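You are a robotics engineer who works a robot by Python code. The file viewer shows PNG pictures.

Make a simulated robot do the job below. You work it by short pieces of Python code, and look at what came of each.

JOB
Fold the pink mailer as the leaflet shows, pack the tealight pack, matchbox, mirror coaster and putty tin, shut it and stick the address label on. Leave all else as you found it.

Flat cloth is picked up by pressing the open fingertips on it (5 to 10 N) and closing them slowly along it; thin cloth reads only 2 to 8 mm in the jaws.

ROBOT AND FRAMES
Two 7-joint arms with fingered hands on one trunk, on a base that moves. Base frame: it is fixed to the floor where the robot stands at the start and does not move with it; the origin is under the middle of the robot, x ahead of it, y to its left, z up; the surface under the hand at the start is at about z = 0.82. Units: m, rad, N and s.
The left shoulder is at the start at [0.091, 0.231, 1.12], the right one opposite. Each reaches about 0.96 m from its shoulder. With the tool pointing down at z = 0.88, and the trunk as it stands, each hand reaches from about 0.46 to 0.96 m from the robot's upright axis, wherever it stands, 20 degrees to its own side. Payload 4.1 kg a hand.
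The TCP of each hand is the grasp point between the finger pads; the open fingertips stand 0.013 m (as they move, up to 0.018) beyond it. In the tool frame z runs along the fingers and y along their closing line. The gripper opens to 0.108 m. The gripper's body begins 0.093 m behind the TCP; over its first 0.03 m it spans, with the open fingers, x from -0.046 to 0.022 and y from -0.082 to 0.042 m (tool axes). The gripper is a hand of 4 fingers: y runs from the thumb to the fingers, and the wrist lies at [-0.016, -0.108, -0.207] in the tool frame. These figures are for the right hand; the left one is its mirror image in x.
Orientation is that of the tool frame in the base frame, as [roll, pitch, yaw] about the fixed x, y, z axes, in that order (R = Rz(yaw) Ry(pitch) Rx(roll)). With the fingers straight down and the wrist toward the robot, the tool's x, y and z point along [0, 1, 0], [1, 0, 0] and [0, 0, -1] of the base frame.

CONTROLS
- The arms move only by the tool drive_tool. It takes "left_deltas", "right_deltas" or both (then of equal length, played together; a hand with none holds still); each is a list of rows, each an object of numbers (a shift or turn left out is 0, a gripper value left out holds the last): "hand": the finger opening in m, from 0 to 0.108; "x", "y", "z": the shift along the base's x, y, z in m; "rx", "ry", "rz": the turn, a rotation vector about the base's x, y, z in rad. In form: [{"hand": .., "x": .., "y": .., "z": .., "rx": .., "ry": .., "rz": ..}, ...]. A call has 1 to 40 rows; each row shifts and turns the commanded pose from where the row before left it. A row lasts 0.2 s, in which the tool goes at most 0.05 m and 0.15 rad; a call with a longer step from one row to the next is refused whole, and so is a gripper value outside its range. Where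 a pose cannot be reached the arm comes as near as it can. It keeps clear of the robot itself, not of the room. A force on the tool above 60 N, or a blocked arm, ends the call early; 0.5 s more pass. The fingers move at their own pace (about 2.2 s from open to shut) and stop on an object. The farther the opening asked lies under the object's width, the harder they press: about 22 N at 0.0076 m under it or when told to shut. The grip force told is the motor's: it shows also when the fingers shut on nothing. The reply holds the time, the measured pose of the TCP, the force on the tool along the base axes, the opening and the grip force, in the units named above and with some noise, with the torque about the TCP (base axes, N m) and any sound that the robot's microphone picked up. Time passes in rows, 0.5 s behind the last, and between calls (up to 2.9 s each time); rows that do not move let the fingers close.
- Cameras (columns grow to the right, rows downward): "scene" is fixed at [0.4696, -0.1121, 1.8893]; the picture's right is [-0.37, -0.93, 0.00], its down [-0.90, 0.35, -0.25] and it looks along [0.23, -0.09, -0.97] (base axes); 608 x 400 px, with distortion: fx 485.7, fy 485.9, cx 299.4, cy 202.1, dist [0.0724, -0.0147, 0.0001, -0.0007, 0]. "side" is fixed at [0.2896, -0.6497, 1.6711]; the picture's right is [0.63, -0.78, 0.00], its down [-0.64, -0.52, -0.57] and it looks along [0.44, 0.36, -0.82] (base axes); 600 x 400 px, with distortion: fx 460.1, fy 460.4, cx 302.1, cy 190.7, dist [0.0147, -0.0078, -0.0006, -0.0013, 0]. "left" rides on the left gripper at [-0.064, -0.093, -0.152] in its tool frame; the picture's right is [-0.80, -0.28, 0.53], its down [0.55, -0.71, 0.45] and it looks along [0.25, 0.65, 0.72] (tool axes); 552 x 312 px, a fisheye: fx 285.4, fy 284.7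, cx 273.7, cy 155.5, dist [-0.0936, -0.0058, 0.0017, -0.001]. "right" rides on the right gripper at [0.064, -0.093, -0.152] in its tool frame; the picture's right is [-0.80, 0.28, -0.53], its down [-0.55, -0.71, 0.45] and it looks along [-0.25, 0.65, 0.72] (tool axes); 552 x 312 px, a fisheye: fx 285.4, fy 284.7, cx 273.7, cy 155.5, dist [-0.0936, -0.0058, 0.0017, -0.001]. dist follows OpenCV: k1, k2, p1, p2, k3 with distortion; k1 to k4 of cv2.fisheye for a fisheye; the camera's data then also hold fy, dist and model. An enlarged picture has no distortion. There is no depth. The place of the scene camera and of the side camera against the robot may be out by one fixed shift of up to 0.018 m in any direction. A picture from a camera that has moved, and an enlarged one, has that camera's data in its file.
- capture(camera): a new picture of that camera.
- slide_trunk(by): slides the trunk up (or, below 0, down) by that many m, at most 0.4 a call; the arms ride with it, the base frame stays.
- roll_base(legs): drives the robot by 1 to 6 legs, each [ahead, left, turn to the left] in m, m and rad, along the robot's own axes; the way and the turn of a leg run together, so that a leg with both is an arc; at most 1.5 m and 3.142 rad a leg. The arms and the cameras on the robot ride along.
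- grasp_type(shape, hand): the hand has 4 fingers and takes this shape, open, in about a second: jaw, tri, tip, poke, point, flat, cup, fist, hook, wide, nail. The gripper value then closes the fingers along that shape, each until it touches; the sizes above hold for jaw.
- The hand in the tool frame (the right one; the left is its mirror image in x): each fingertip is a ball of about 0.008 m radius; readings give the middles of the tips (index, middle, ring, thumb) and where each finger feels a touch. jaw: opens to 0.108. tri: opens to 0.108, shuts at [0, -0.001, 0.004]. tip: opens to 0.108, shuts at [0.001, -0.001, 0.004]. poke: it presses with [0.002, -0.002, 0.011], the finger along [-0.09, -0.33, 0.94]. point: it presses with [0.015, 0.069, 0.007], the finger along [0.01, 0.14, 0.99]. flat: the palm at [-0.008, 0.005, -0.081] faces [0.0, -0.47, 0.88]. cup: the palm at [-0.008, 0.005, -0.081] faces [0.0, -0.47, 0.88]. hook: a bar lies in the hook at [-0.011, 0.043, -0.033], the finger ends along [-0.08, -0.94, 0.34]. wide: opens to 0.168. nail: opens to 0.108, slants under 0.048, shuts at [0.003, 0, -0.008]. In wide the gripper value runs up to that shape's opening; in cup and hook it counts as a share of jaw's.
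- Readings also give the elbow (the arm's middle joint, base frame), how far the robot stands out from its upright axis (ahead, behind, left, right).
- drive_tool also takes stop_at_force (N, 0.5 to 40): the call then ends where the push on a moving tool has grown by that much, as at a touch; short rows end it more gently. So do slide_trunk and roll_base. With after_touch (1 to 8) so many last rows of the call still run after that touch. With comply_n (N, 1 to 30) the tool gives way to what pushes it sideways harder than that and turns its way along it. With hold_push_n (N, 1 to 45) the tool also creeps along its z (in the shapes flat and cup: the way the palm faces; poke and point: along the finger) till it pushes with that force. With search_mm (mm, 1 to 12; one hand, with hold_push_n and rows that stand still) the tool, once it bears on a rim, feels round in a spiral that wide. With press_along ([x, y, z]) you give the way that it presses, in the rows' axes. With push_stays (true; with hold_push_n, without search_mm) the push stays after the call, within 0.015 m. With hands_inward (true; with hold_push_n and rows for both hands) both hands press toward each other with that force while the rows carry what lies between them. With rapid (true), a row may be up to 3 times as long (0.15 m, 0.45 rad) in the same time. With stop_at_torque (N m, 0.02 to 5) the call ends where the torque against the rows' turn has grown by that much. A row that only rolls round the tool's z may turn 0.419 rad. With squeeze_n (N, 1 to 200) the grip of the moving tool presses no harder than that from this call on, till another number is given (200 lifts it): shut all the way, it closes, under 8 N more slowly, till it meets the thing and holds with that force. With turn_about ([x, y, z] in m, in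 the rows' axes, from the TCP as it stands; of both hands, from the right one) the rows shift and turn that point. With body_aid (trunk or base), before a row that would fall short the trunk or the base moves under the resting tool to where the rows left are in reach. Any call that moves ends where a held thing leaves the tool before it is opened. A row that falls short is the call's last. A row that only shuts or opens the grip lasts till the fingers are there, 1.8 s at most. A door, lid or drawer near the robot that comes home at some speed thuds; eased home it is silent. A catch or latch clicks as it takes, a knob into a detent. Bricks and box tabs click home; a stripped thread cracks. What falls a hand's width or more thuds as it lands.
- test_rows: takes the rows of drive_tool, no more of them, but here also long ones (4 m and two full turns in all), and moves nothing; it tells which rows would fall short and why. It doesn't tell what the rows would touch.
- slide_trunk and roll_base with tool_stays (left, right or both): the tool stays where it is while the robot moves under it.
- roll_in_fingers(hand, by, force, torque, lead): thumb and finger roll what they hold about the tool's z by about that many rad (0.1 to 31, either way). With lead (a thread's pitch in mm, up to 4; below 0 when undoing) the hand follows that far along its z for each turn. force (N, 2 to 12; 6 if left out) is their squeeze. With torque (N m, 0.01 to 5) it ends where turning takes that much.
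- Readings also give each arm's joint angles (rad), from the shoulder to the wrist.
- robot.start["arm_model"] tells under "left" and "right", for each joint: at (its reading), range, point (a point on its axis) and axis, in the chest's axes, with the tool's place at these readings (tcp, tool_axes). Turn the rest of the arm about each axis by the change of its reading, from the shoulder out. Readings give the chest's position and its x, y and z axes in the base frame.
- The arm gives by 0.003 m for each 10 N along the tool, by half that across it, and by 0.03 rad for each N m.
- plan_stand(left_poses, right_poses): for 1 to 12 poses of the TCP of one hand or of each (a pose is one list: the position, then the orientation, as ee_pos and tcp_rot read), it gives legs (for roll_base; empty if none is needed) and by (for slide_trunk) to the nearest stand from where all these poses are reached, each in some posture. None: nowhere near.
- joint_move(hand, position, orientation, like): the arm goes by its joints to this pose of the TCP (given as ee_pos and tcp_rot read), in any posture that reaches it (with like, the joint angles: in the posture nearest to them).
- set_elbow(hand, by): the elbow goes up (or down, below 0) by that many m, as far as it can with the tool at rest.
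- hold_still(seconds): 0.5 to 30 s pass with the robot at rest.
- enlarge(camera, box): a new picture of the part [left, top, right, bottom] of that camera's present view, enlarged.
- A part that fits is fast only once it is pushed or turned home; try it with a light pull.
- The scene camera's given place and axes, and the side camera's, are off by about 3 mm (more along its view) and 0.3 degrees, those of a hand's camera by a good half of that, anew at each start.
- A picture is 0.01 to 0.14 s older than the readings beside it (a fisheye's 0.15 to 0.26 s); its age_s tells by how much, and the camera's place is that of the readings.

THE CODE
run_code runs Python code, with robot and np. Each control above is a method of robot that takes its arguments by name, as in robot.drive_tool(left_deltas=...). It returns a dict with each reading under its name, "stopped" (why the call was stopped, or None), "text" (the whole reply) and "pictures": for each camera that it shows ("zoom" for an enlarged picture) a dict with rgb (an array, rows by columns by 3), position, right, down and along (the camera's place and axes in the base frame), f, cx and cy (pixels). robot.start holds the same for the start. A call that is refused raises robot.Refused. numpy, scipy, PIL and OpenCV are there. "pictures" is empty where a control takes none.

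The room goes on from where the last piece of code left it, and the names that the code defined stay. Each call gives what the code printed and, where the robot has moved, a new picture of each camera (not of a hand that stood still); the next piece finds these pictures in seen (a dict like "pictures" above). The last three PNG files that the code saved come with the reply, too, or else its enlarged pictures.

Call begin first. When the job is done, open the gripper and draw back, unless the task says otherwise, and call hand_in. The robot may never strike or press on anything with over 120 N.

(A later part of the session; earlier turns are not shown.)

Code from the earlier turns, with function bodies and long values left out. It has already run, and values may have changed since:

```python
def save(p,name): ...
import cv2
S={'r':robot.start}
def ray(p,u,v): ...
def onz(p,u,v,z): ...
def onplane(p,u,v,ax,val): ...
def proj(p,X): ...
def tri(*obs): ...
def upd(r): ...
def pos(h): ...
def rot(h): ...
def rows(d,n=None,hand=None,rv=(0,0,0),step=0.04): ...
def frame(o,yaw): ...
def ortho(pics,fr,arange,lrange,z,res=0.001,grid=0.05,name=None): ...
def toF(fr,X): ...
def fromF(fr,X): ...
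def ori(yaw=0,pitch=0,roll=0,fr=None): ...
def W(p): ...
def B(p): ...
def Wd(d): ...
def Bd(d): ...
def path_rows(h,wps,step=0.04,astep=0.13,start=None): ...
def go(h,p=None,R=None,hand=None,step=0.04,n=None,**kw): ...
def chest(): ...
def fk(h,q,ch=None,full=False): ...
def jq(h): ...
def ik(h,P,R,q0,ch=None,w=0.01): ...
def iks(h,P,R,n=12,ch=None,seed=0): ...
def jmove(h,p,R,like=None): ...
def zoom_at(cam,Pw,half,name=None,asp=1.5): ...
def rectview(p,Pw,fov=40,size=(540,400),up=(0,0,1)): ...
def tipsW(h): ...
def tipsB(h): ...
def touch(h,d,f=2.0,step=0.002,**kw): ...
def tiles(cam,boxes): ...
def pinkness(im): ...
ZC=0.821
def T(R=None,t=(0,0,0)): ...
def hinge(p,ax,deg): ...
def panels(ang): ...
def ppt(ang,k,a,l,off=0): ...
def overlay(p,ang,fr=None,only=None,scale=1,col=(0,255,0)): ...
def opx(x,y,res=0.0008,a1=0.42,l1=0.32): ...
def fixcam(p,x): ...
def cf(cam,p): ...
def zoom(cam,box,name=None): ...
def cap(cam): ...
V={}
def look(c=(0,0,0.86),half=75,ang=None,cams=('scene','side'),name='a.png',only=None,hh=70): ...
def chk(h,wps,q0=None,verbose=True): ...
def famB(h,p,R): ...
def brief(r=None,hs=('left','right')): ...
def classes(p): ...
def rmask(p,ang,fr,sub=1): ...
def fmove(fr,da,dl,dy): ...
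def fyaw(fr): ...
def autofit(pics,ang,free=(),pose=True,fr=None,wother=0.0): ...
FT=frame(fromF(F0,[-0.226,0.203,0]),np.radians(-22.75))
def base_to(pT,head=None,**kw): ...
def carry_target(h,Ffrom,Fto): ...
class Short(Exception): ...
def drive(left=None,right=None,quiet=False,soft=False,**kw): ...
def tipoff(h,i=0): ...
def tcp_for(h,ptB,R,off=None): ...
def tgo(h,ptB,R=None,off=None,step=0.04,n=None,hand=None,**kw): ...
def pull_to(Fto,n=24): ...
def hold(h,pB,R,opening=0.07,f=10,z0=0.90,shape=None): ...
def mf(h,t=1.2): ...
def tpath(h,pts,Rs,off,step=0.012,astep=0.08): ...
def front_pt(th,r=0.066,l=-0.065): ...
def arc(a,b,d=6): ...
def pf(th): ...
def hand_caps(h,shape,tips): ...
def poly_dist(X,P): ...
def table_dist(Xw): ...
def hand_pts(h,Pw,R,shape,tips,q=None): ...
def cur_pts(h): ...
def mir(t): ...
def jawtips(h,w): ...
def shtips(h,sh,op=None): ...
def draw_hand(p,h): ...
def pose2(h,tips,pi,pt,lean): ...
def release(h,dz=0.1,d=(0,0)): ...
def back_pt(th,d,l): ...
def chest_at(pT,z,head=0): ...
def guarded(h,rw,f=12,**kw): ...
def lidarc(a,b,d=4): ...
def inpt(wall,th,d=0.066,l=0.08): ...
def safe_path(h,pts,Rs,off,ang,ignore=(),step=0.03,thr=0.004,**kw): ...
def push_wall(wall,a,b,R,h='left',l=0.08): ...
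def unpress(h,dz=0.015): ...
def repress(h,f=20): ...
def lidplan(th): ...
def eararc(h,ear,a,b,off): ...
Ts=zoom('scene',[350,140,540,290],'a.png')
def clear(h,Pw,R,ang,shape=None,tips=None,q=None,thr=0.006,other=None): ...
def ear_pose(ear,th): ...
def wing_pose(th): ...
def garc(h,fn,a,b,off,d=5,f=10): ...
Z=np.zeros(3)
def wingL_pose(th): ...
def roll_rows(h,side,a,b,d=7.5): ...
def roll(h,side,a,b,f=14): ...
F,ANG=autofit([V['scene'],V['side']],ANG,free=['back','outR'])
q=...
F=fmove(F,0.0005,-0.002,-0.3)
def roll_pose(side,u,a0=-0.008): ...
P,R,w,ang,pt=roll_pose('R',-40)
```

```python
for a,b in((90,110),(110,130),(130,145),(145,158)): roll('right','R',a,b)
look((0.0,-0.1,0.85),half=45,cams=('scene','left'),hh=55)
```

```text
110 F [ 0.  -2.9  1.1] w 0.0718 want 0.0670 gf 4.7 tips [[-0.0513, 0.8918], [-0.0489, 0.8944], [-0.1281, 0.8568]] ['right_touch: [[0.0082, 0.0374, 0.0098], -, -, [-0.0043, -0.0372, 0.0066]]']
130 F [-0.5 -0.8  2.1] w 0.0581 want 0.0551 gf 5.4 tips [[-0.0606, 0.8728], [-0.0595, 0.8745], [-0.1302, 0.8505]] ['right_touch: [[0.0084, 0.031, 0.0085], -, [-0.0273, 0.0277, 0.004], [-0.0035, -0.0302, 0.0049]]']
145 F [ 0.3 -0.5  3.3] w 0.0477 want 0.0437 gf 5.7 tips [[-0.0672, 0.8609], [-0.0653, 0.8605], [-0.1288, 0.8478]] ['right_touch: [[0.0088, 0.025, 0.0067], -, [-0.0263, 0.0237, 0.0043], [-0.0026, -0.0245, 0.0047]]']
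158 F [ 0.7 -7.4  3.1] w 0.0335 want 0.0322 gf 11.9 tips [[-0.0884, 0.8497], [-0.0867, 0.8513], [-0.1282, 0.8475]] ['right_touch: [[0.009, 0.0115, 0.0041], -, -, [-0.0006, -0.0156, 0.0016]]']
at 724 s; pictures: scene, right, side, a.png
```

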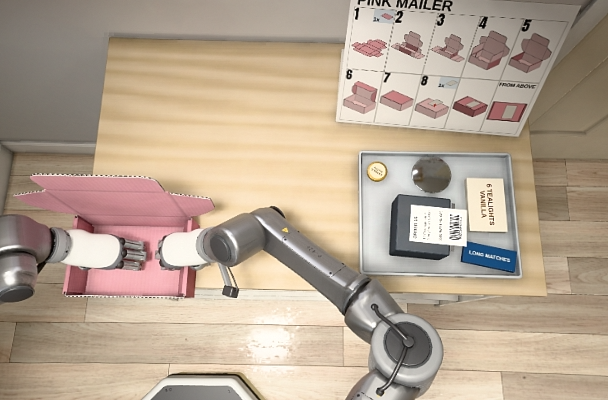

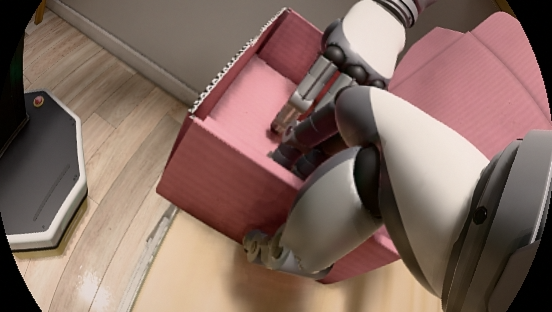

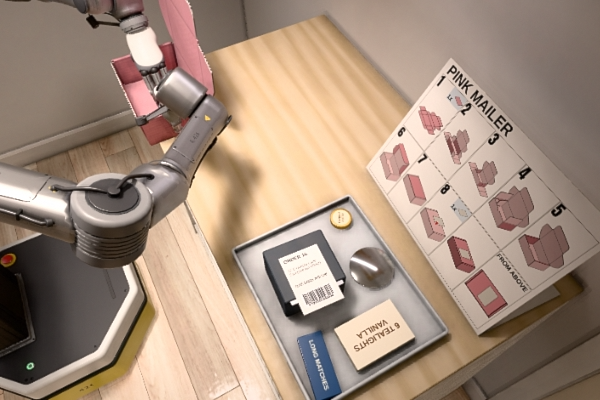

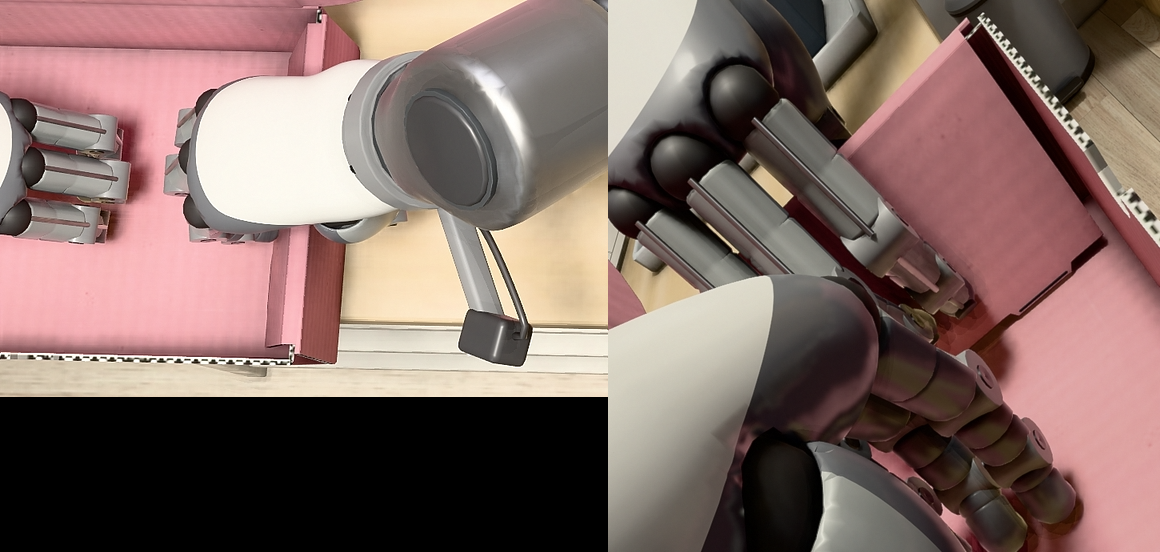

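```python
R=ori(90,0)
drive(right=path_rows('right',[(W([-0.008,-0.1035,0.850]),R,0.039,3),(W([-0.008,-0.1035,0.840]),R,None,4)]),soft=True);print(tipsB('right'))
r=drive(right=path_rows('right',[(W([-0.008,-0.108,0.840]),R,0.026,3),(W([-0.008,-0.112,0.8415]),R,0.012,3),(W([-0.008,-0.115,0.843]),R,0.004,4)]),soft=True);print(tipsB('right'))
r=drive(right=rows([0,0,-0.004],n=4)+[{'x':0.}]*3,soft=True);print(tipsB('right'))
look((0.0,-0.11,0.84),half=40,cams=('scene','left'),hh=45)
```

```text
right B [-0.01   -0.1012  0.839 ] F [ 1.4 -4.7  3.6]  w 0.0402 gf 0.2 jaw elb [-0.15 -0.49  1.13]  [[0.0078, 0.0152, 0.005], -, -, [-0.0023, -0.0204, 0.0021]]
[[-0.0174 -0.0805  0.8366]
 [ 0.0002 -0.0776  0.8373]
 [ 0.017  -0.0758  0.8398]
 [-0.0079 -0.1269  0.8368]]
   right B [-0.0068 -0.1147  0.839 ] F [ 0.3 -5.4 -7.8]  w 0.0117 gf 22.5 jaw elb [-0.16 -0.49  1.13]  [[0.0088, 0.005, 0.0054], [-0.0102, 0.0052, 0.0031], -, [0.0, -0.0073, 0.0021]]
[[-0.0149 -0.1049  0.8364]
 [ 0.0023 -0.1026  0.8362]
 [ 0.0198 -0.1018  0.8396]
 [-0.0068 -0.1282  0.8373]]
  > heard: click, click
   right B [-0.0065 -0.1148  0.8387] F [-0.7 -5.5  0.2] [ 0.6 -5.6  0. ] w 0.0084 gf 12.4 jaw elb [-0.16 -0.49  1.13]  [[0.0085, 0.0018, 0.0032], [-0.0093, 0.0013, 0.0032], -, [0.0, -0.0066, 0.0025]]
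[[-0.0144 -0.1067  0.8362]
 [ 0.0039 -0.107   0.836 ]
 [ 0.0207 -0.1026  0.839 ]
 [-0.0066 -0.1283  0.836 ]]
at 731 s; pictures: scene, right, side, a.png
```

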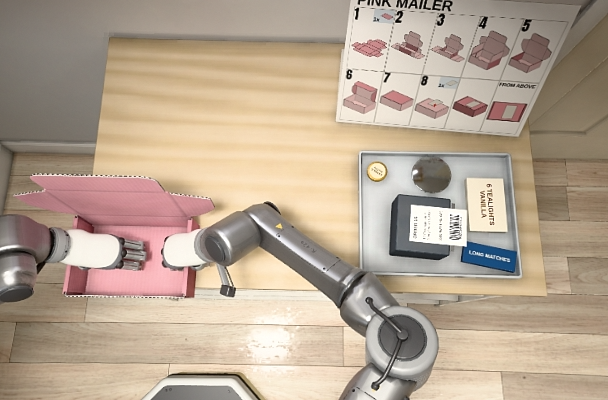

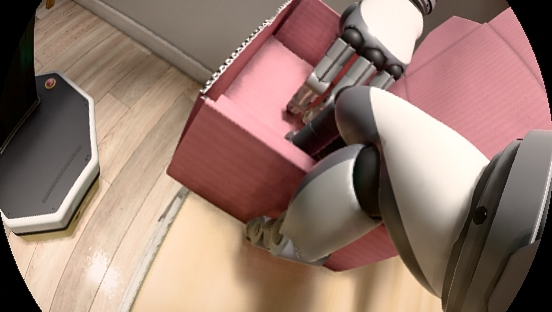

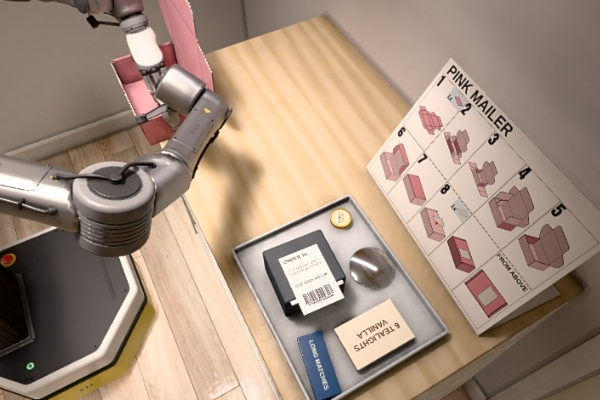

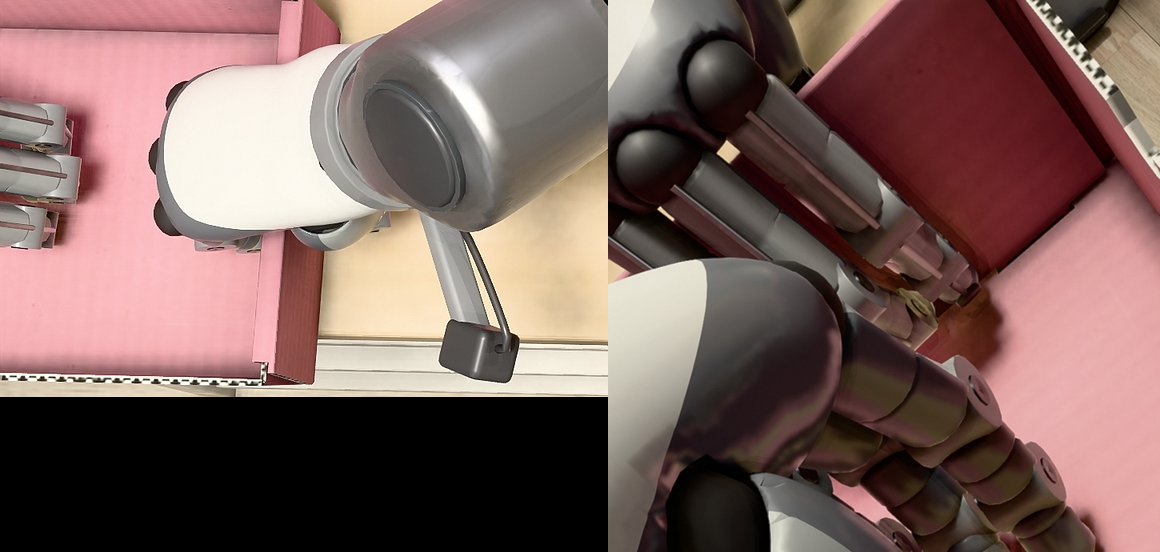

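```python
ANG.update(outR=90,ridR=90,inR=90,feR=90,beR=90,front=88,back=87)
release('left',0.17);go('left',[-0.06,0.22,1.05],ori(-80),quiet=True)
drive(right=[{'x':0.}]*2)
Fg=frame(fromF(FT,[0.135,-0.205,0]),np.radians(fyaw(FT)))
p,R=carry_target('right',F,Fg)
drive(right=path_rows('right',[(p+[0,0,0.0015],R,None,16)]),soft=True)
F=Fg
drive(right=[{'hand':0.034}]*4)
drive(right=rows([0,0,0.13],n=6),quiet=True);go('right',[-0.08,-0.36,1.05],ori(60),quiet=True)
look((0.03,0,0.88),half=100)
F,ANG=autofit([V['scene'],V['side']],ANG,free=['back','lid']);print(toF(FT,F[0]),fyaw(F)-fyaw(FT))
look((0.0,0,0.86),half=65,ang=ANG);look((0.0,0,0.86),half=55,name='b.png')
```

```text
right B [-0.008  -0.1139  0.8379] F [-0.9  0.7  2. ] [-0.3  0.2  1.3] w 0.0079 gf 11.7 jaw elb [-0.16 -0.5   1.13]  [[0.009, 0.0042, 0.004], [-0.0099, 0.0027, 0.0028], [-0.0269, 0.0037, -0.0001], [-0.0002, -0.0064, 0.0023]]
   right B [ 0.0737 -0.1867  0.8394] F [-0.   1.1 -0.6]  w 0.0079 gf 11.3 jaw elb [-0.17 -0.5   1.12]  [[0.0085, 0.004, 0.0036], [-0.0086, 0.0042, 0.003], [-0.0266, 0.0035, 0.0], [0.0018, -0.0062, 0.0032]]
   right B [-0.0076 -0.1155  0.8395] F [-0.4 -0.2  0.5] [-0.   0.  -0.3] w 0.0346 gf 0.1 jaw elb [-0.25 -0.42  1.12] 
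fit: shift [0.0045 0.0025] dyaw 0.0 {'back': np.float64(87.0), 'lid': np.float64(0.0)}
[ 0.1395 -0.2025  0.    ] 0.0
at 748 s; pictures: scene, right, left, side, a.png, b.png
```

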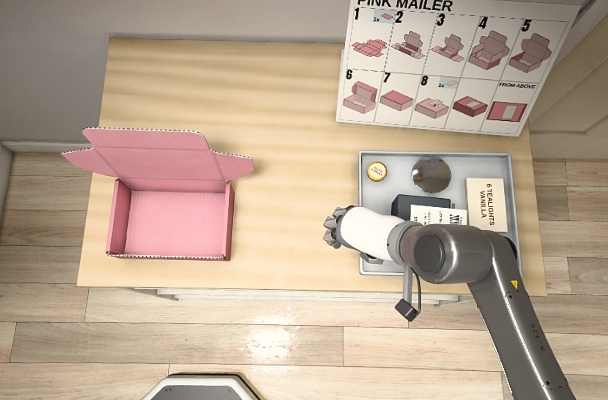

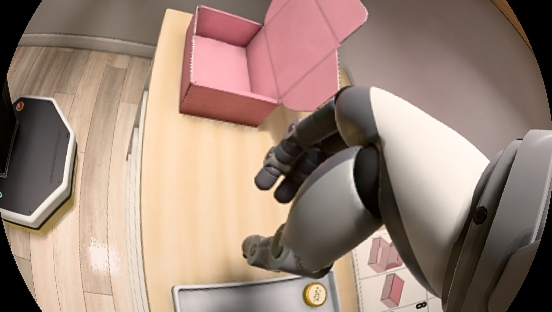

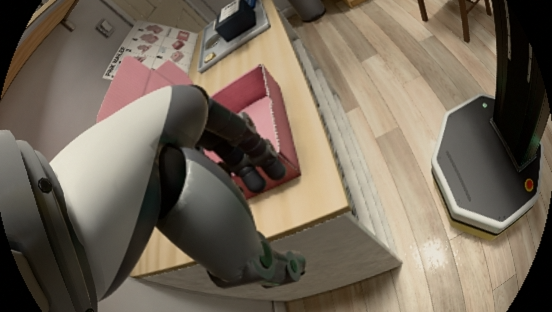

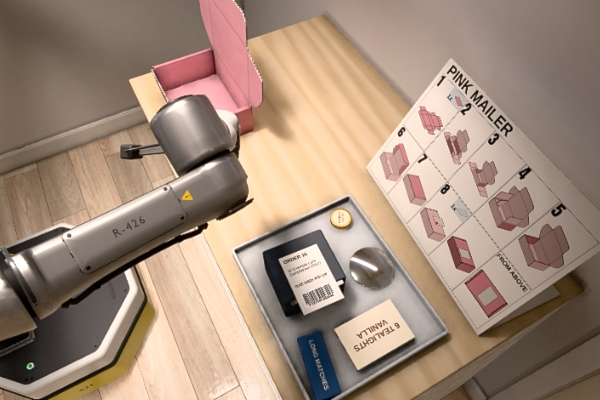

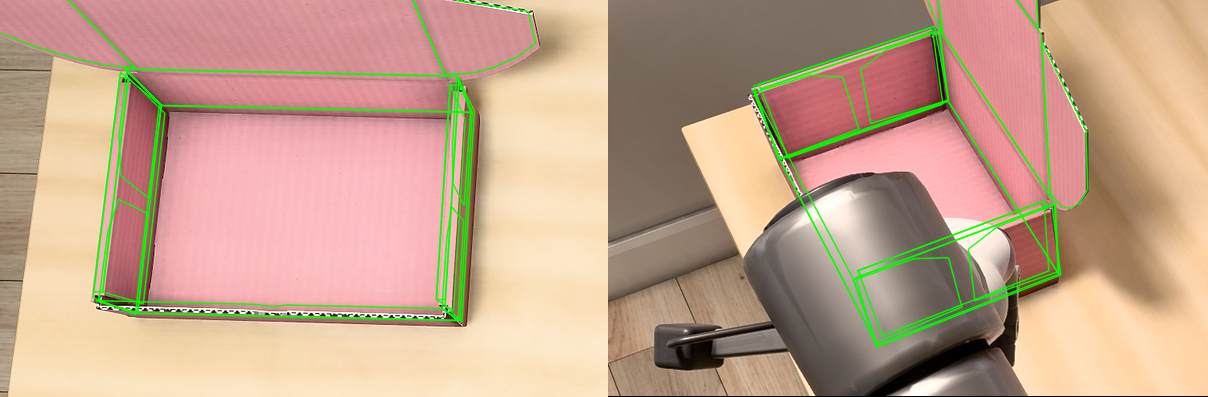

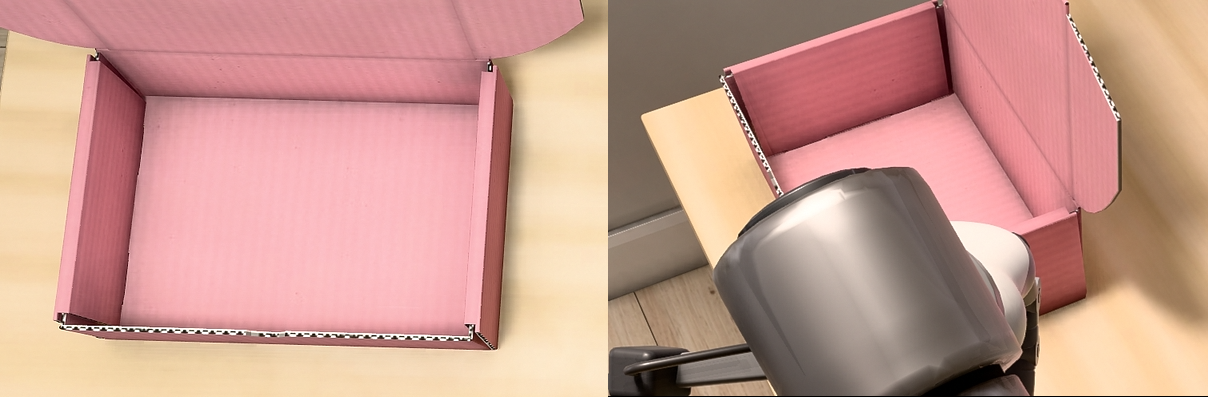

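```python
F=Fg
def TB(pT): return B(fromF(FT,pT))   # table frame -> box frame
def oriT(*a): return ori(*a,fr=FT)
go('left',[-0.2,0.30,1.08],ori(-30),quiet=True)
go('right',[-0.10,-0.30,1.10],ori(20),quiet=True)
base_to((-0.50,-0.56))
print(jq('right'),jq('left'))
go('right',TB([0.20,-0.86,1.0]),oriT(0));print(jq('right'))
RA=cap('right')
look(TB([0.265,-0.774,0.825]),half=30,cams=('scene','side','right'),hh=40)
```

```text
> left hand out of reach, approached as far as the arm can: row 5 (row 5: joint 4 at its end (1 is at the shoulder); short by 0.008 m and 0.105 rad)
   left B [-0.174   0.2994  1.0673] F [-0.3 -0.  -0.3]  w 0.0544 gf 0.0 jaw elb [-0.44  0.64  1.15] 
Traceback (most recent call last):
  File "code80", line 5, in <module>
    go('left',[-0.2,0.30,1.08],ori(-30),quiet=True)
    ~~^^^^^^^^^^^^^^^^^^^^^^^^^^^^^^^^^^^^^^^^^^^^^
  File "code9", line 47, in go
    return drive(**{h:path_rows(h,[(None if p is None else W(p),R,hand,n)],step=step)},**kw)
  File "code27", line 15, in drive
    if short and not soft: raise Short('row fell short')
                           ^^^^^^^^^^^^^^^^^^^^^^^^^^^^^
Short: row fell short
at 749 s; pictures: scene, left, side
```

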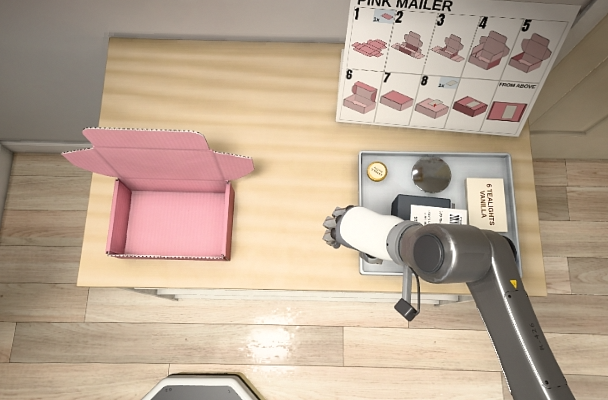

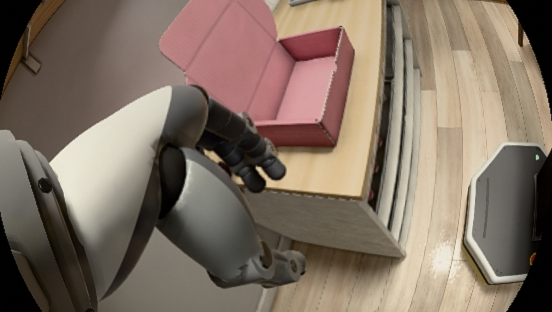

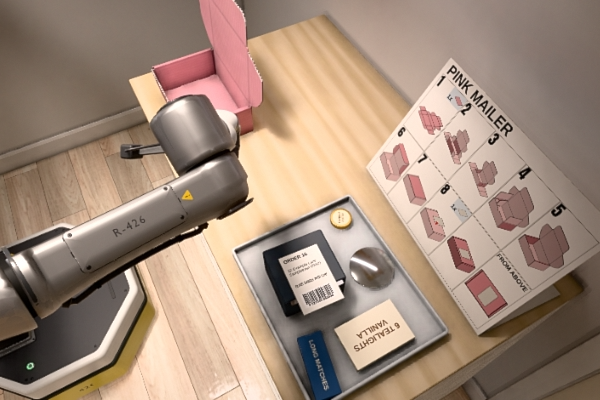

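```python
go('right',[-0.08,-0.36,1.13],ori(60),quiet=True)
base_to((-0.52,-0.55))
p=TB([0.08,-0.88,1.10]);R=oriT(15)
jmove('right',p,R,famB('right',p,R))
go('right',TB([0.20,-0.87,0.99]),oriT(0));print(jq('right'))
look(TB([0.265,-0.774,0.825]),half=25,cams=('scene','side','right'),hh=35)
```

```text
left B [-0.1949 -0.0799  1.0674] F [0.4 0.1 0.2]  w 0.0544 gf 0.0 jaw elb [-0.46  0.26  1.15] 
   right B [-0.1027 -0.7395  1.1311] F [-0.1  0.1  0. ]  w 0.0344 gf 0.0 jaw elb [-0.46 -0.94  1.31] 
base in table frame [-0.5183 -0.5489  0.    ] 0.4619417694109771
  famB right [ 1.04  1.54 -0.89  2.21  1.28 -1.07  0.78] 0.001 0.31
   right B [-0.0529 -0.6751  1.0992] F [-0.4  0.1 -0.3]  w 0.0344 gf 0.1 jaw elb [-0.43 -0.93  1.27] 
   q [ 1.009  1.534 -0.857  2.215  1.272 -1.089  0.789]
   right B [ 0.0632 -0.6658  0.9923] F [-0.5 -0.1 -0.2]  w 0.0344 gf 0.3 jaw elb [-0.33 -0.88  1.18] 
[ 0.984  1.166 -0.988  1.847  0.923 -1.147  0.984]
at 758 s; pictures: scene, right, left, side, a.png
```

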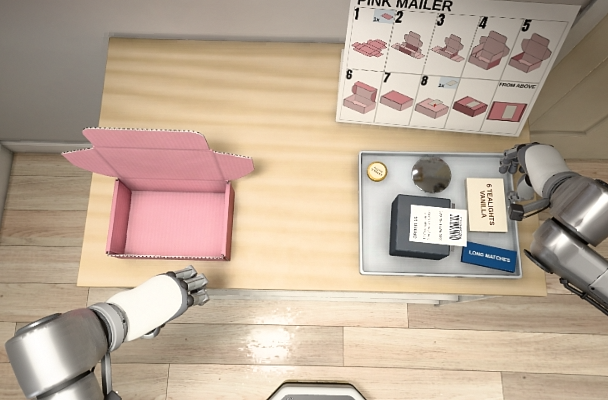

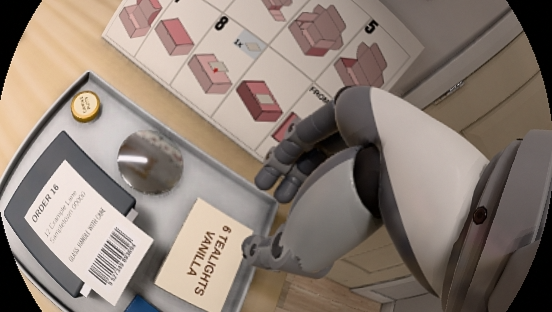

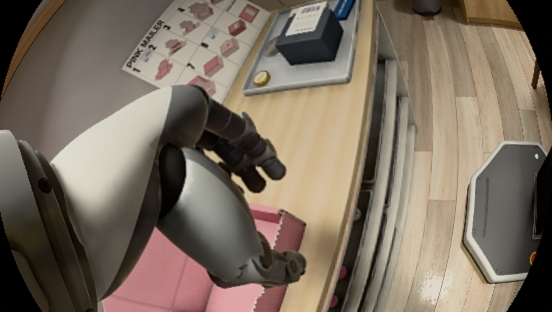

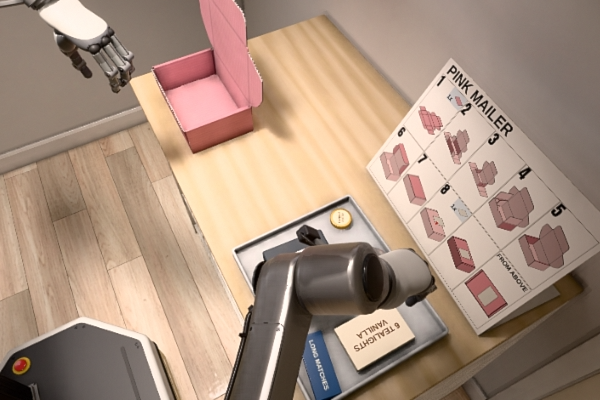

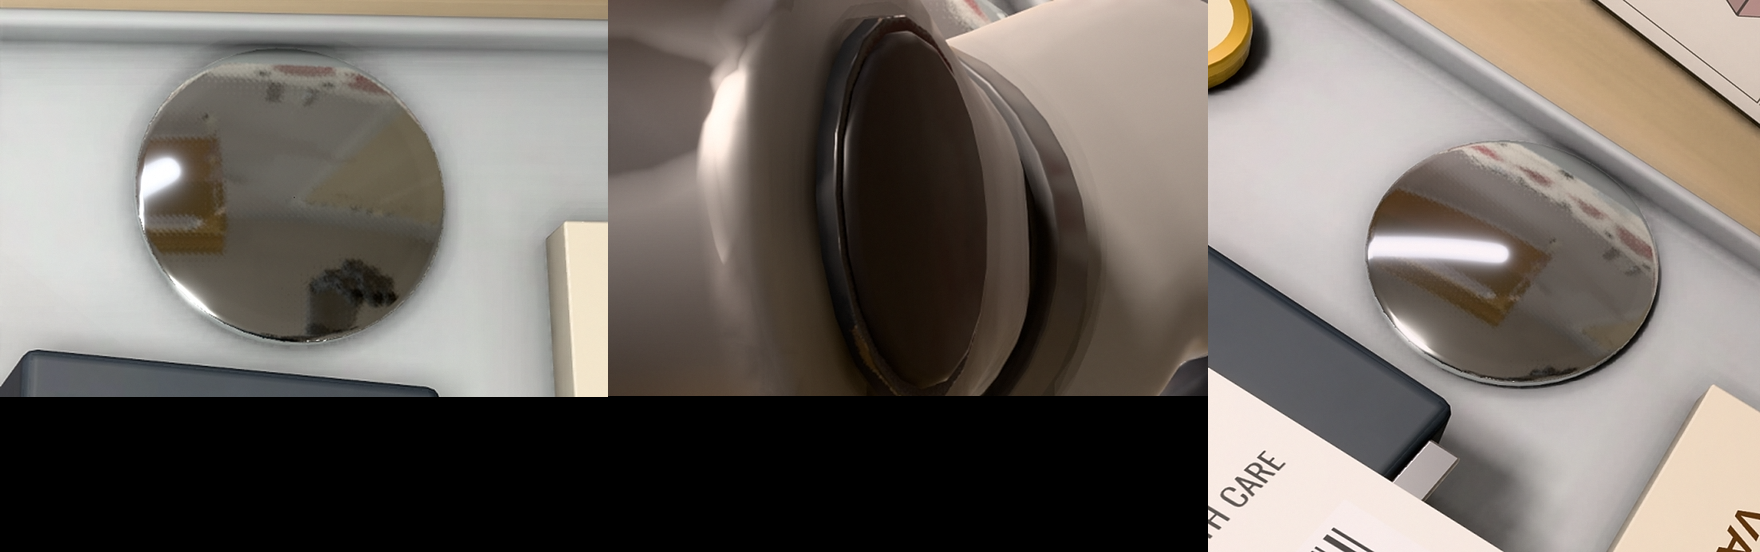

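```python
go('right',TB([0.10,-0.98,0.97]),oriT(0))
Ra=zoom('right',[60,110,260,310]);Rb=cap('right')
Sa=zoom('scene',[450,165,540,285]);
save(np.hstack([Ra['rgb'],np.pad(Sa['rgb'],((0,Ra['rgb'].shape[0]-Sa['rgb'].shape[0]),(0,0),(0,0)))]),'a.png');print(Ra['rgb'].shape,Sa['rgb'].shape)
Lf=zoom('scene',[478,88,532,130],'b.png')
```

```text
right B [-0.0377 -0.7737  0.9679] F [-0.4  0.  -0.5]  w 0.0344 gf 0.0 jaw elb [-0.45 -0.94  1.22] 
(552, 552, 3) (397, 608, 3)
at 760 s; pictures: scene, right, side, a.png, b.png
```

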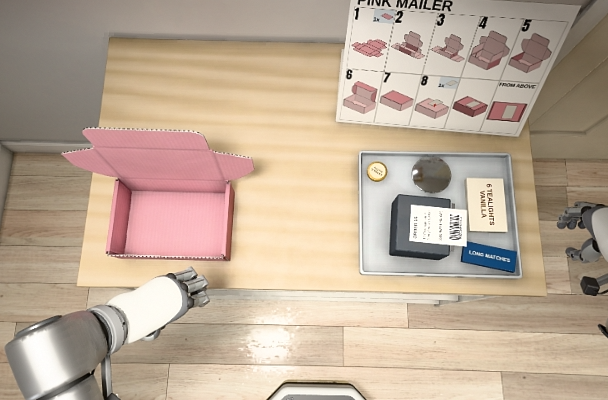

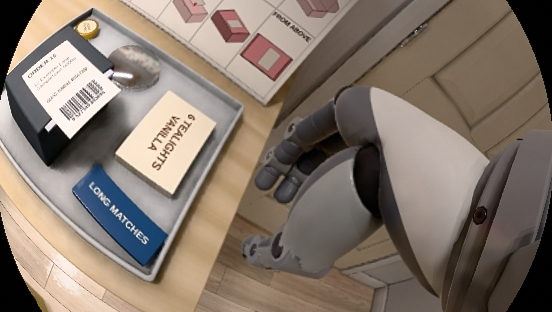

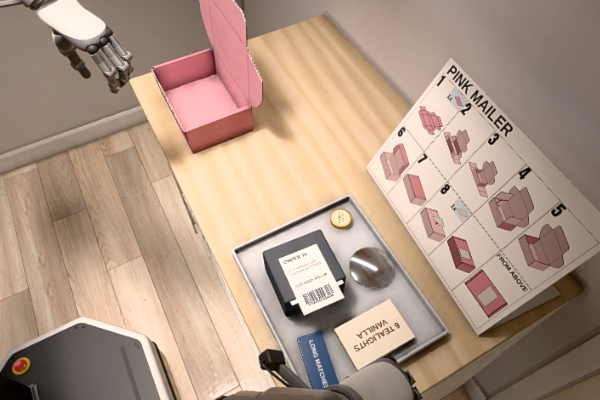

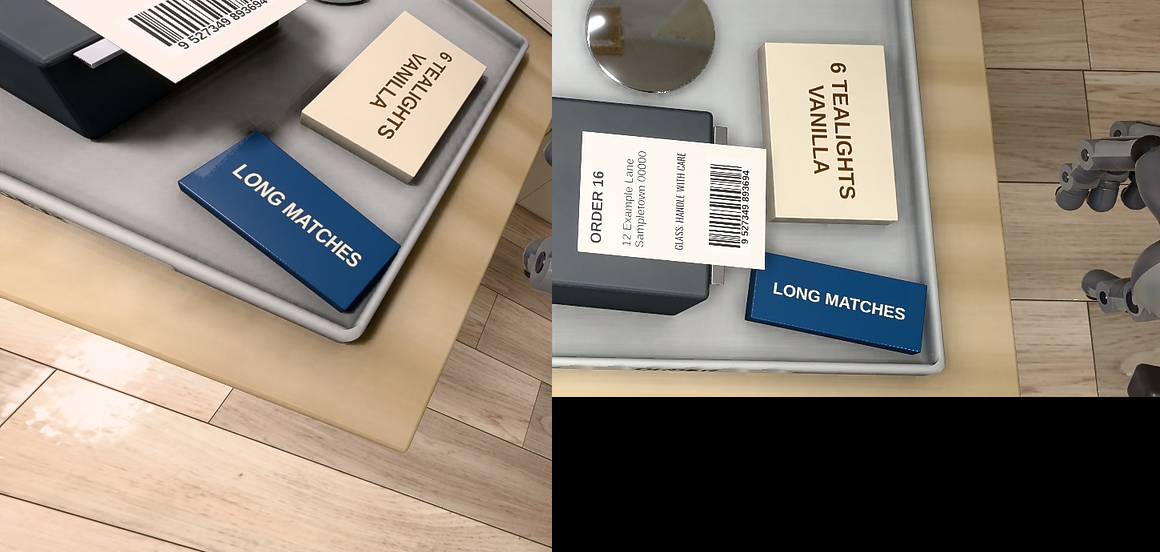

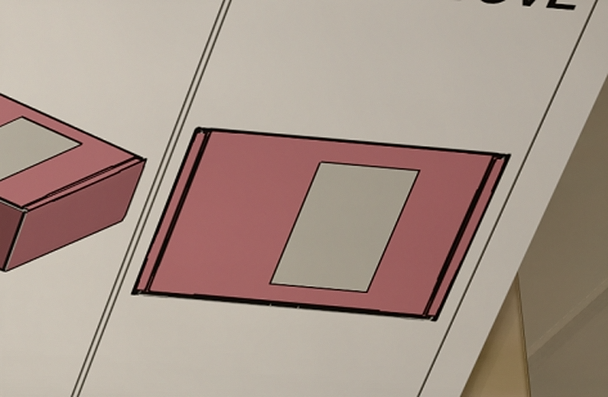

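```python
Hh=cv2.getPerspectiveTransform(np.float32([[196,127],[511,154],[436,321],[132,294]]),np.float32([[0.0795,0.1195],[0.0795,-0.1195],[-0.0795,-0.1195],[-0.0795,0.1195]]))
lab=cv2.perspectiveTransform(np.float32([[[321,162],[420,170],[367,292],[271,284]]]),Hh)[0];print(lab,lab.mean(0))
pp={'tea a':((405,11),(765,43)),'tea b':((488,65),(884,45)),'tea c':((414,180),(897,220)),'tea d':((301,112),(775,218)),
'match b':((401,246),(927,286)),'match c':((346,309),(921,351)),'match d':((178,183),(752,312)),'label FR':((173,83),(764,269)),'tray FR':((358,340),(941,371))}
for k,(a,b) in pp.items():
    X,e=tri((Ra,*a),(Sa,b[0]-552,b[1]));print(k,toF(FT,X),e)
print('tea d bottom',toF(FT,onplane(Ra,302,123,2,0.823)),toF(FT,onplane(Ra,302,123,2,0.826)),'match a',toF(FT,onz(Ra,254,130,0.838)))
o=ortho([Ra],FT,(0.0,0.34),(-1.0,-0.7),0.840,res=0.0005,grid=0.02);o2=ortho([Ts,Sa],FT,(0.0,0.34),(-1.0,-0.7),0.840,res=0.0005,grid=0.02);save(np.hstack([o,o2]),'a.png')
```

```text
[[ 0.0578  0.017 ]
 [ 0.0583 -0.0582]
 [-0.0579 -0.058 ]
 [-0.0584  0.0169]] [-0.     -0.0206]
tea a [ 0.2513 -0.8451  0.8432] [0.0012, 0.0012]
tea b [ 0.2507 -0.9237  0.8465] [0.0014, 0.0014]
tea c [ 0.1312 -0.9244  0.8426] [0.0014, 0.0014]
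tea d [ 0.1309 -0.844   0.8455] [0.0005, 0.0005]
match b [ 0.0877 -0.9386  0.8479] [0.0005, 0.0005]
match c [ 0.0458 -0.9306  0.8496] [0.0001, 0.0001]
match d [ 0.0675 -0.8259  0.843 ] [0.002, 0.002]
label FR [ 0.0865 -0.8144  0.9051] [0.0007, 0.0007]
tray FR [ 0.0351 -0.9449  0.8437] [0.001, 0.001]
tea d bottom [ 0.1344 -0.8434  0.823 ] [ 0.1331 -0.8441  0.826 ] match a [ 0.1096 -0.8306  0.838 ]
at 760 s; pictures: a.png
```

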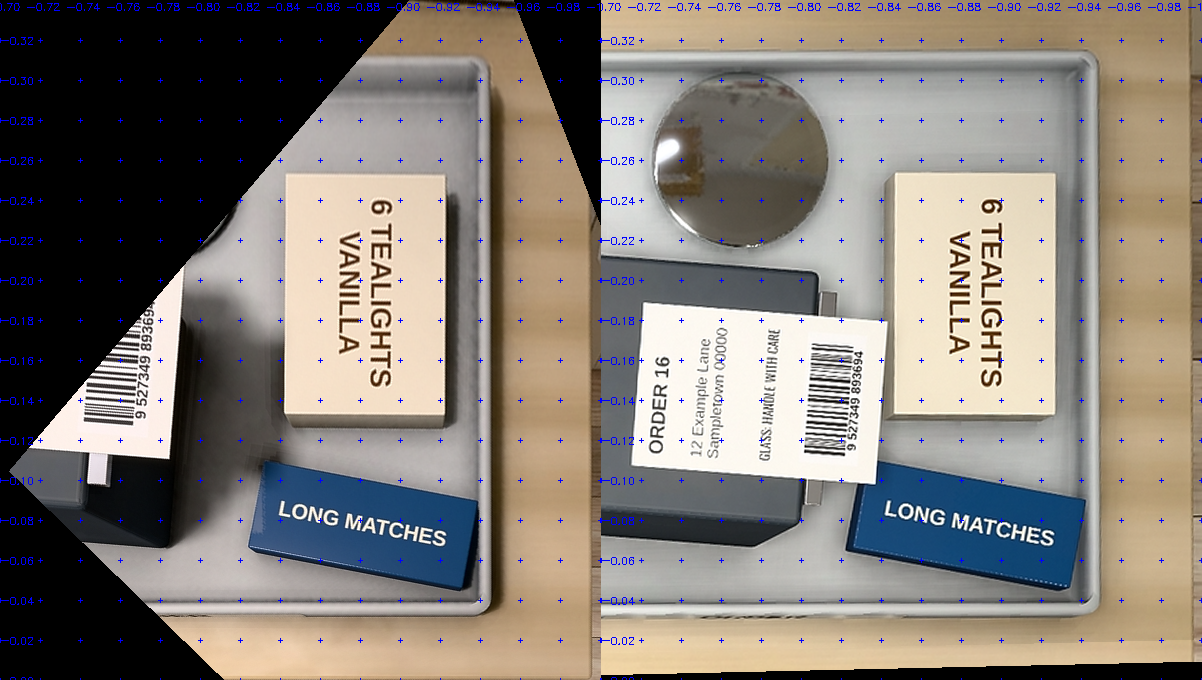

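```python
go('right',TB([0.19,-0.876,0.97]),oriT(0),quiet=True)
upd(robot.grasp_type(shape='wide',hand='right'))
for w in(0.138,0.12):
    drive(right=[{'hand':w}]*4,quiet=True);print(w,S['r']['right_grip_width'],S['r']['right_fingertips'])
drive(right=[{'hand':0.138}]*4,quiet=True)
def tipsT(h): return toF(FT,tipsW(h))
go('right',TB([0.192,-0.876,0.875]),oriT(0),step=0.025);print(tipsT('right'))
look(TB([0.19,-0.884,0.84]),half=45,cams=('scene','side','right'),hh=110)
```

```text
0.138 0.1377 [[0.009, 0.076, -0.0059], [-0.0091, 0.0759, -0.005], [-0.0273, 0.0767, -0.0093], [-0.0091, -0.076, -0.0045]]
0.12 0.1195 [[0.0089, 0.0673, -0.0001], [-0.0099, 0.066, 0.0008], [-0.0276, 0.0677, -0.0031], [-0.0083, -0.067, -0.0019]]
   right B [ 0.0564 -0.6724  0.8754] F [ 0.3  0.9 -0.2]  w 0.1372 gf 0.2 wide elb [-0.34 -0.87  1.12] 
[[ 0.2687 -0.8687  0.8813]
 [ 0.2682 -0.8882  0.8801]
 [ 0.2683 -0.9057  0.8849]
 [ 0.1154 -0.8855  0.8804]]
at 768 s; pictures: scene, right, side, a.png
```

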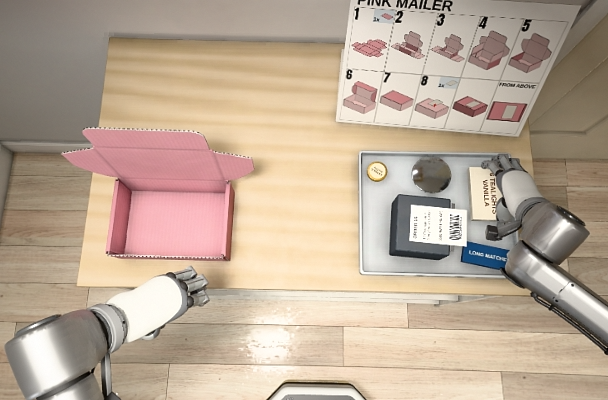

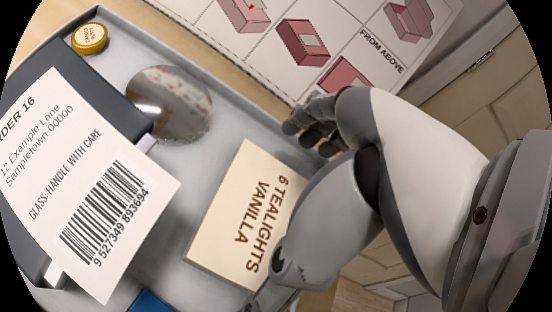

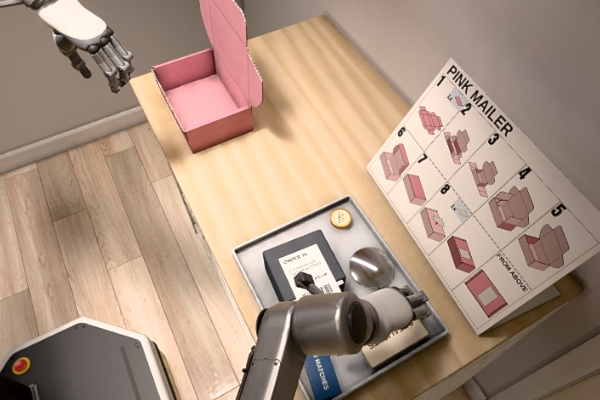

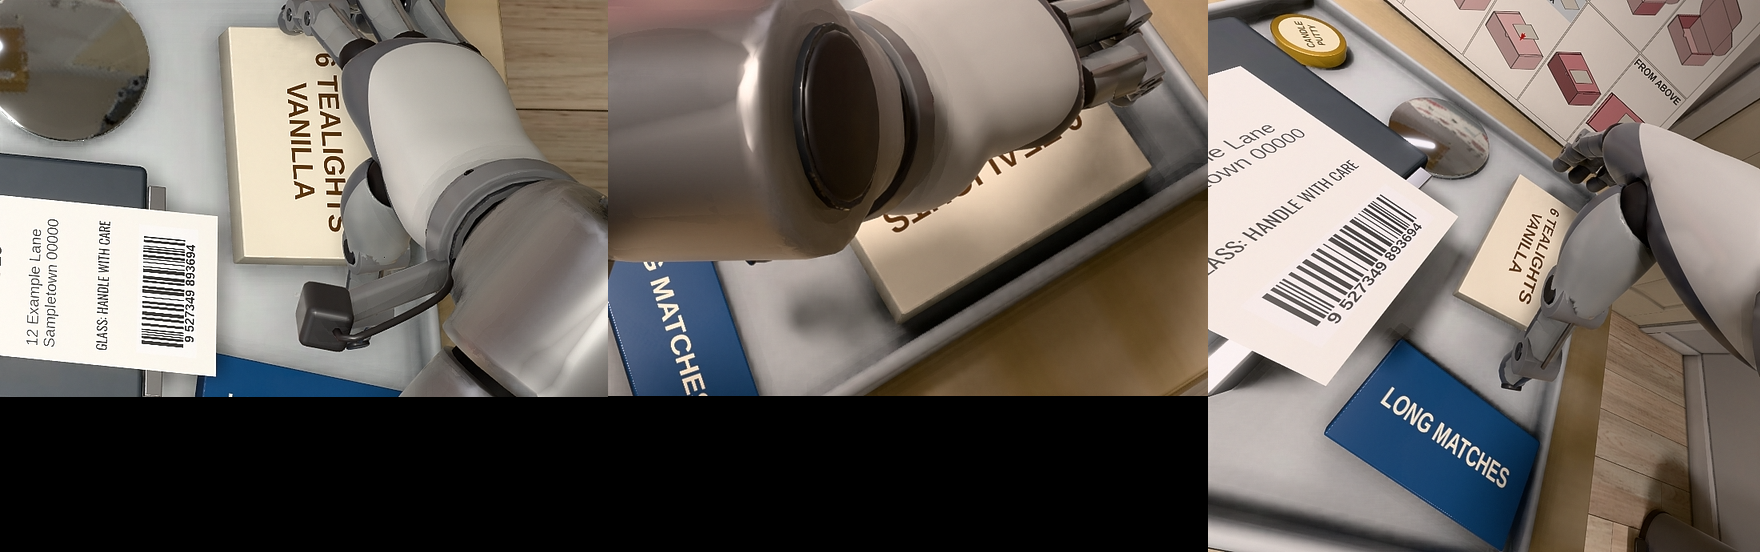

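```python
go('right',TB([0.192,-0.876,0.848]),oriT(0),step=0.01,quiet=True)
touch('right',[0,0,-0.03],2.0,step=0.001);print(tipsT('right'))
z0=pos('right')[2]
```

```text
STOPPED: stopped in row 6 (right hand): the force on the tool changed by as much as was asked; the commanded pose now l
   right B [ 0.0567 -0.6689  0.8454] F [ 0.7 -0.8  1.8]  w 0.1368 gf 0.1 wide elb [-0.35 -0.86  1.1 ]  [-, [-0.0111, 0.0799, 0.0037], -, -]
[[ 0.2689 -0.8641  0.8512]
 [ 0.2685 -0.8836  0.8502]
 [ 0.2689 -0.9011  0.8552]
 [ 0.1157 -0.8827  0.8505]]
at 771 s; pictures: scene, right, side
```

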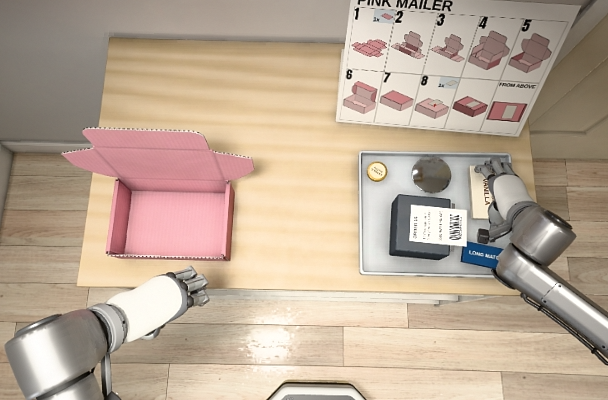

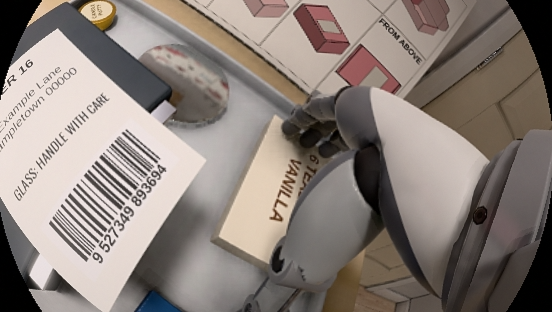

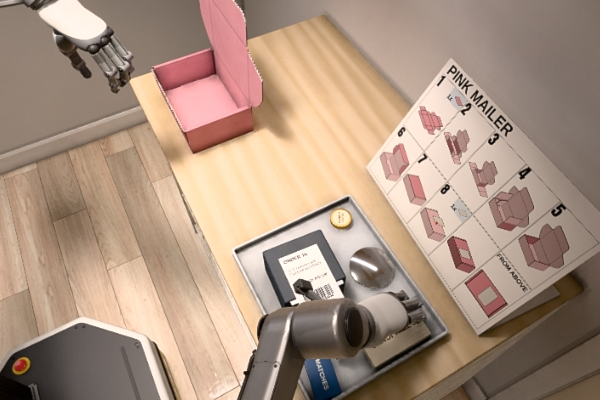

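```python
drive(right=rows([0,0,0.10],n=5),quiet=True);go('right',TB([0.12,-0.99,0.97]),oriT(0),quiet=True)
def trayview(z=0.843,name='a.png',cams=('right','scene'),ar=(0.02,0.34),lr=(-0.98,-0.6),res=0.0005):
    ims=[]
    for c in cams:
        if c=='scene': ps=[zoom('scene',[350,140,540,290]),zoom('scene',[425,145,530,215]),zoom('scene',[425,210,530,280])]
        else: ps=[cap(c)]+[zoom(c,b) for b in([20,10,160,150],[130,10,270,150],[20,140,160,280],[130,140,270,280])]
        ims.append(ortho(ps,FT,ar,lr,z,res=res,grid=0.02))
    save(np.hstack(ims),name)
trayview()
```

```text
at 774 s; pictures: scene, right, side, a.png
```

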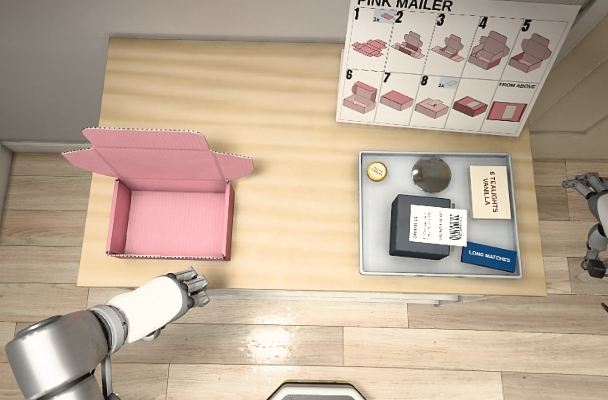

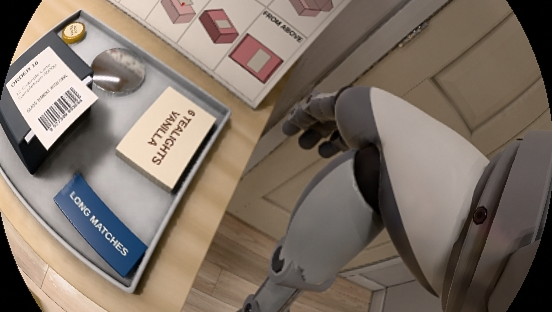

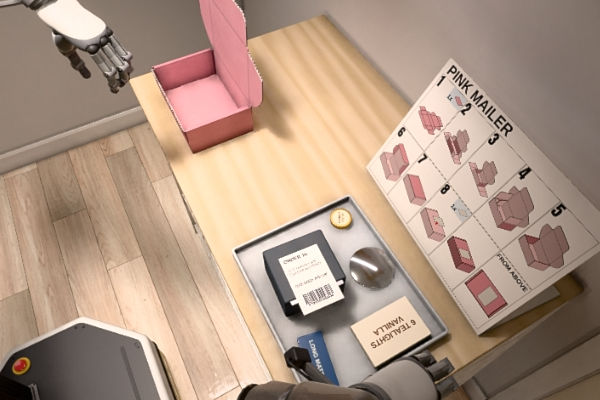

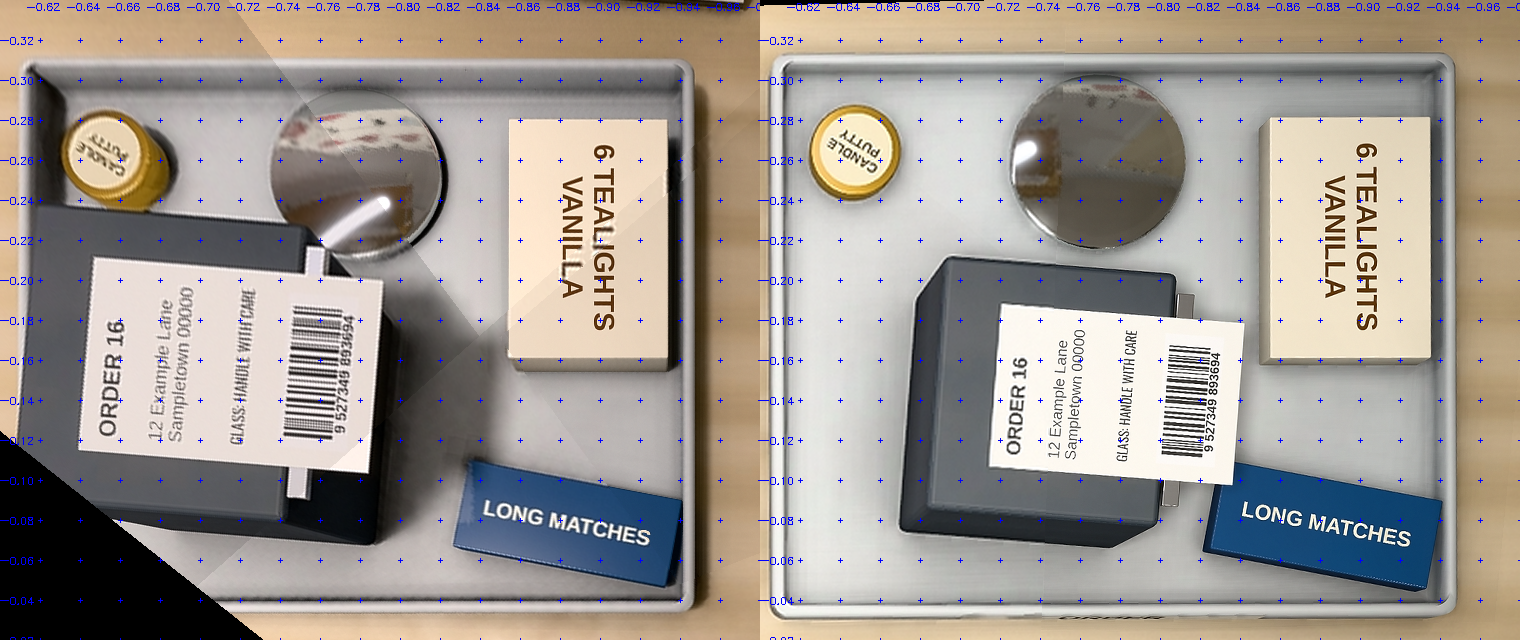

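```python
go('right',TB([0.218,-0.886,0.95]),oriT(0),hand=0.134,quiet=True)
go('right',TB([0.218,-0.886,0.865]),oriT(0),step=0.02,quiet=True)
go('right',TB([0.218,-0.886,0.86]),oriT(0),n=2);print(tipsT('right'))
touch('right',[0,0,-0.038],2.0,step=0.001);print(tipsT('right'))
look(TB([0.22,-0.89,0.84]),half=45,cams=('scene','side','right'),hh=90)
```

```text
right B [ 0.082  -0.68    0.8605] F [ 0.2 -0.   0.8]  w 0.1334 gf 0.1 wide elb [-0.33 -0.86  1.11] 
[[ 0.2903 -0.8769  0.8651]
 [ 0.2912 -0.8951  0.8649]
 [ 0.2933 -0.9133  0.8689]
 [ 0.1426 -0.894   0.8657]]
STOPPED: stopped in row 33 (right hand): the force on the tool changed by as much as was asked; the commanded pose now 
   right B [ 0.0842 -0.6804  0.83  ] F [-0.3 -0.2  0.9]  w 0.1342 gf 0.1 wide elb [-0.33 -0.85  1.09]  [-, [-0.0108, 0.0776, 0.0048], -, -]
[[ 0.2925 -0.8773  0.8349]
 [ 0.2933 -0.8955  0.8346]
 [ 0.2954 -0.9137  0.8385]
 [ 0.1437 -0.8945  0.8353]]
at 785 s; pictures: scene, right, side, a.png
```

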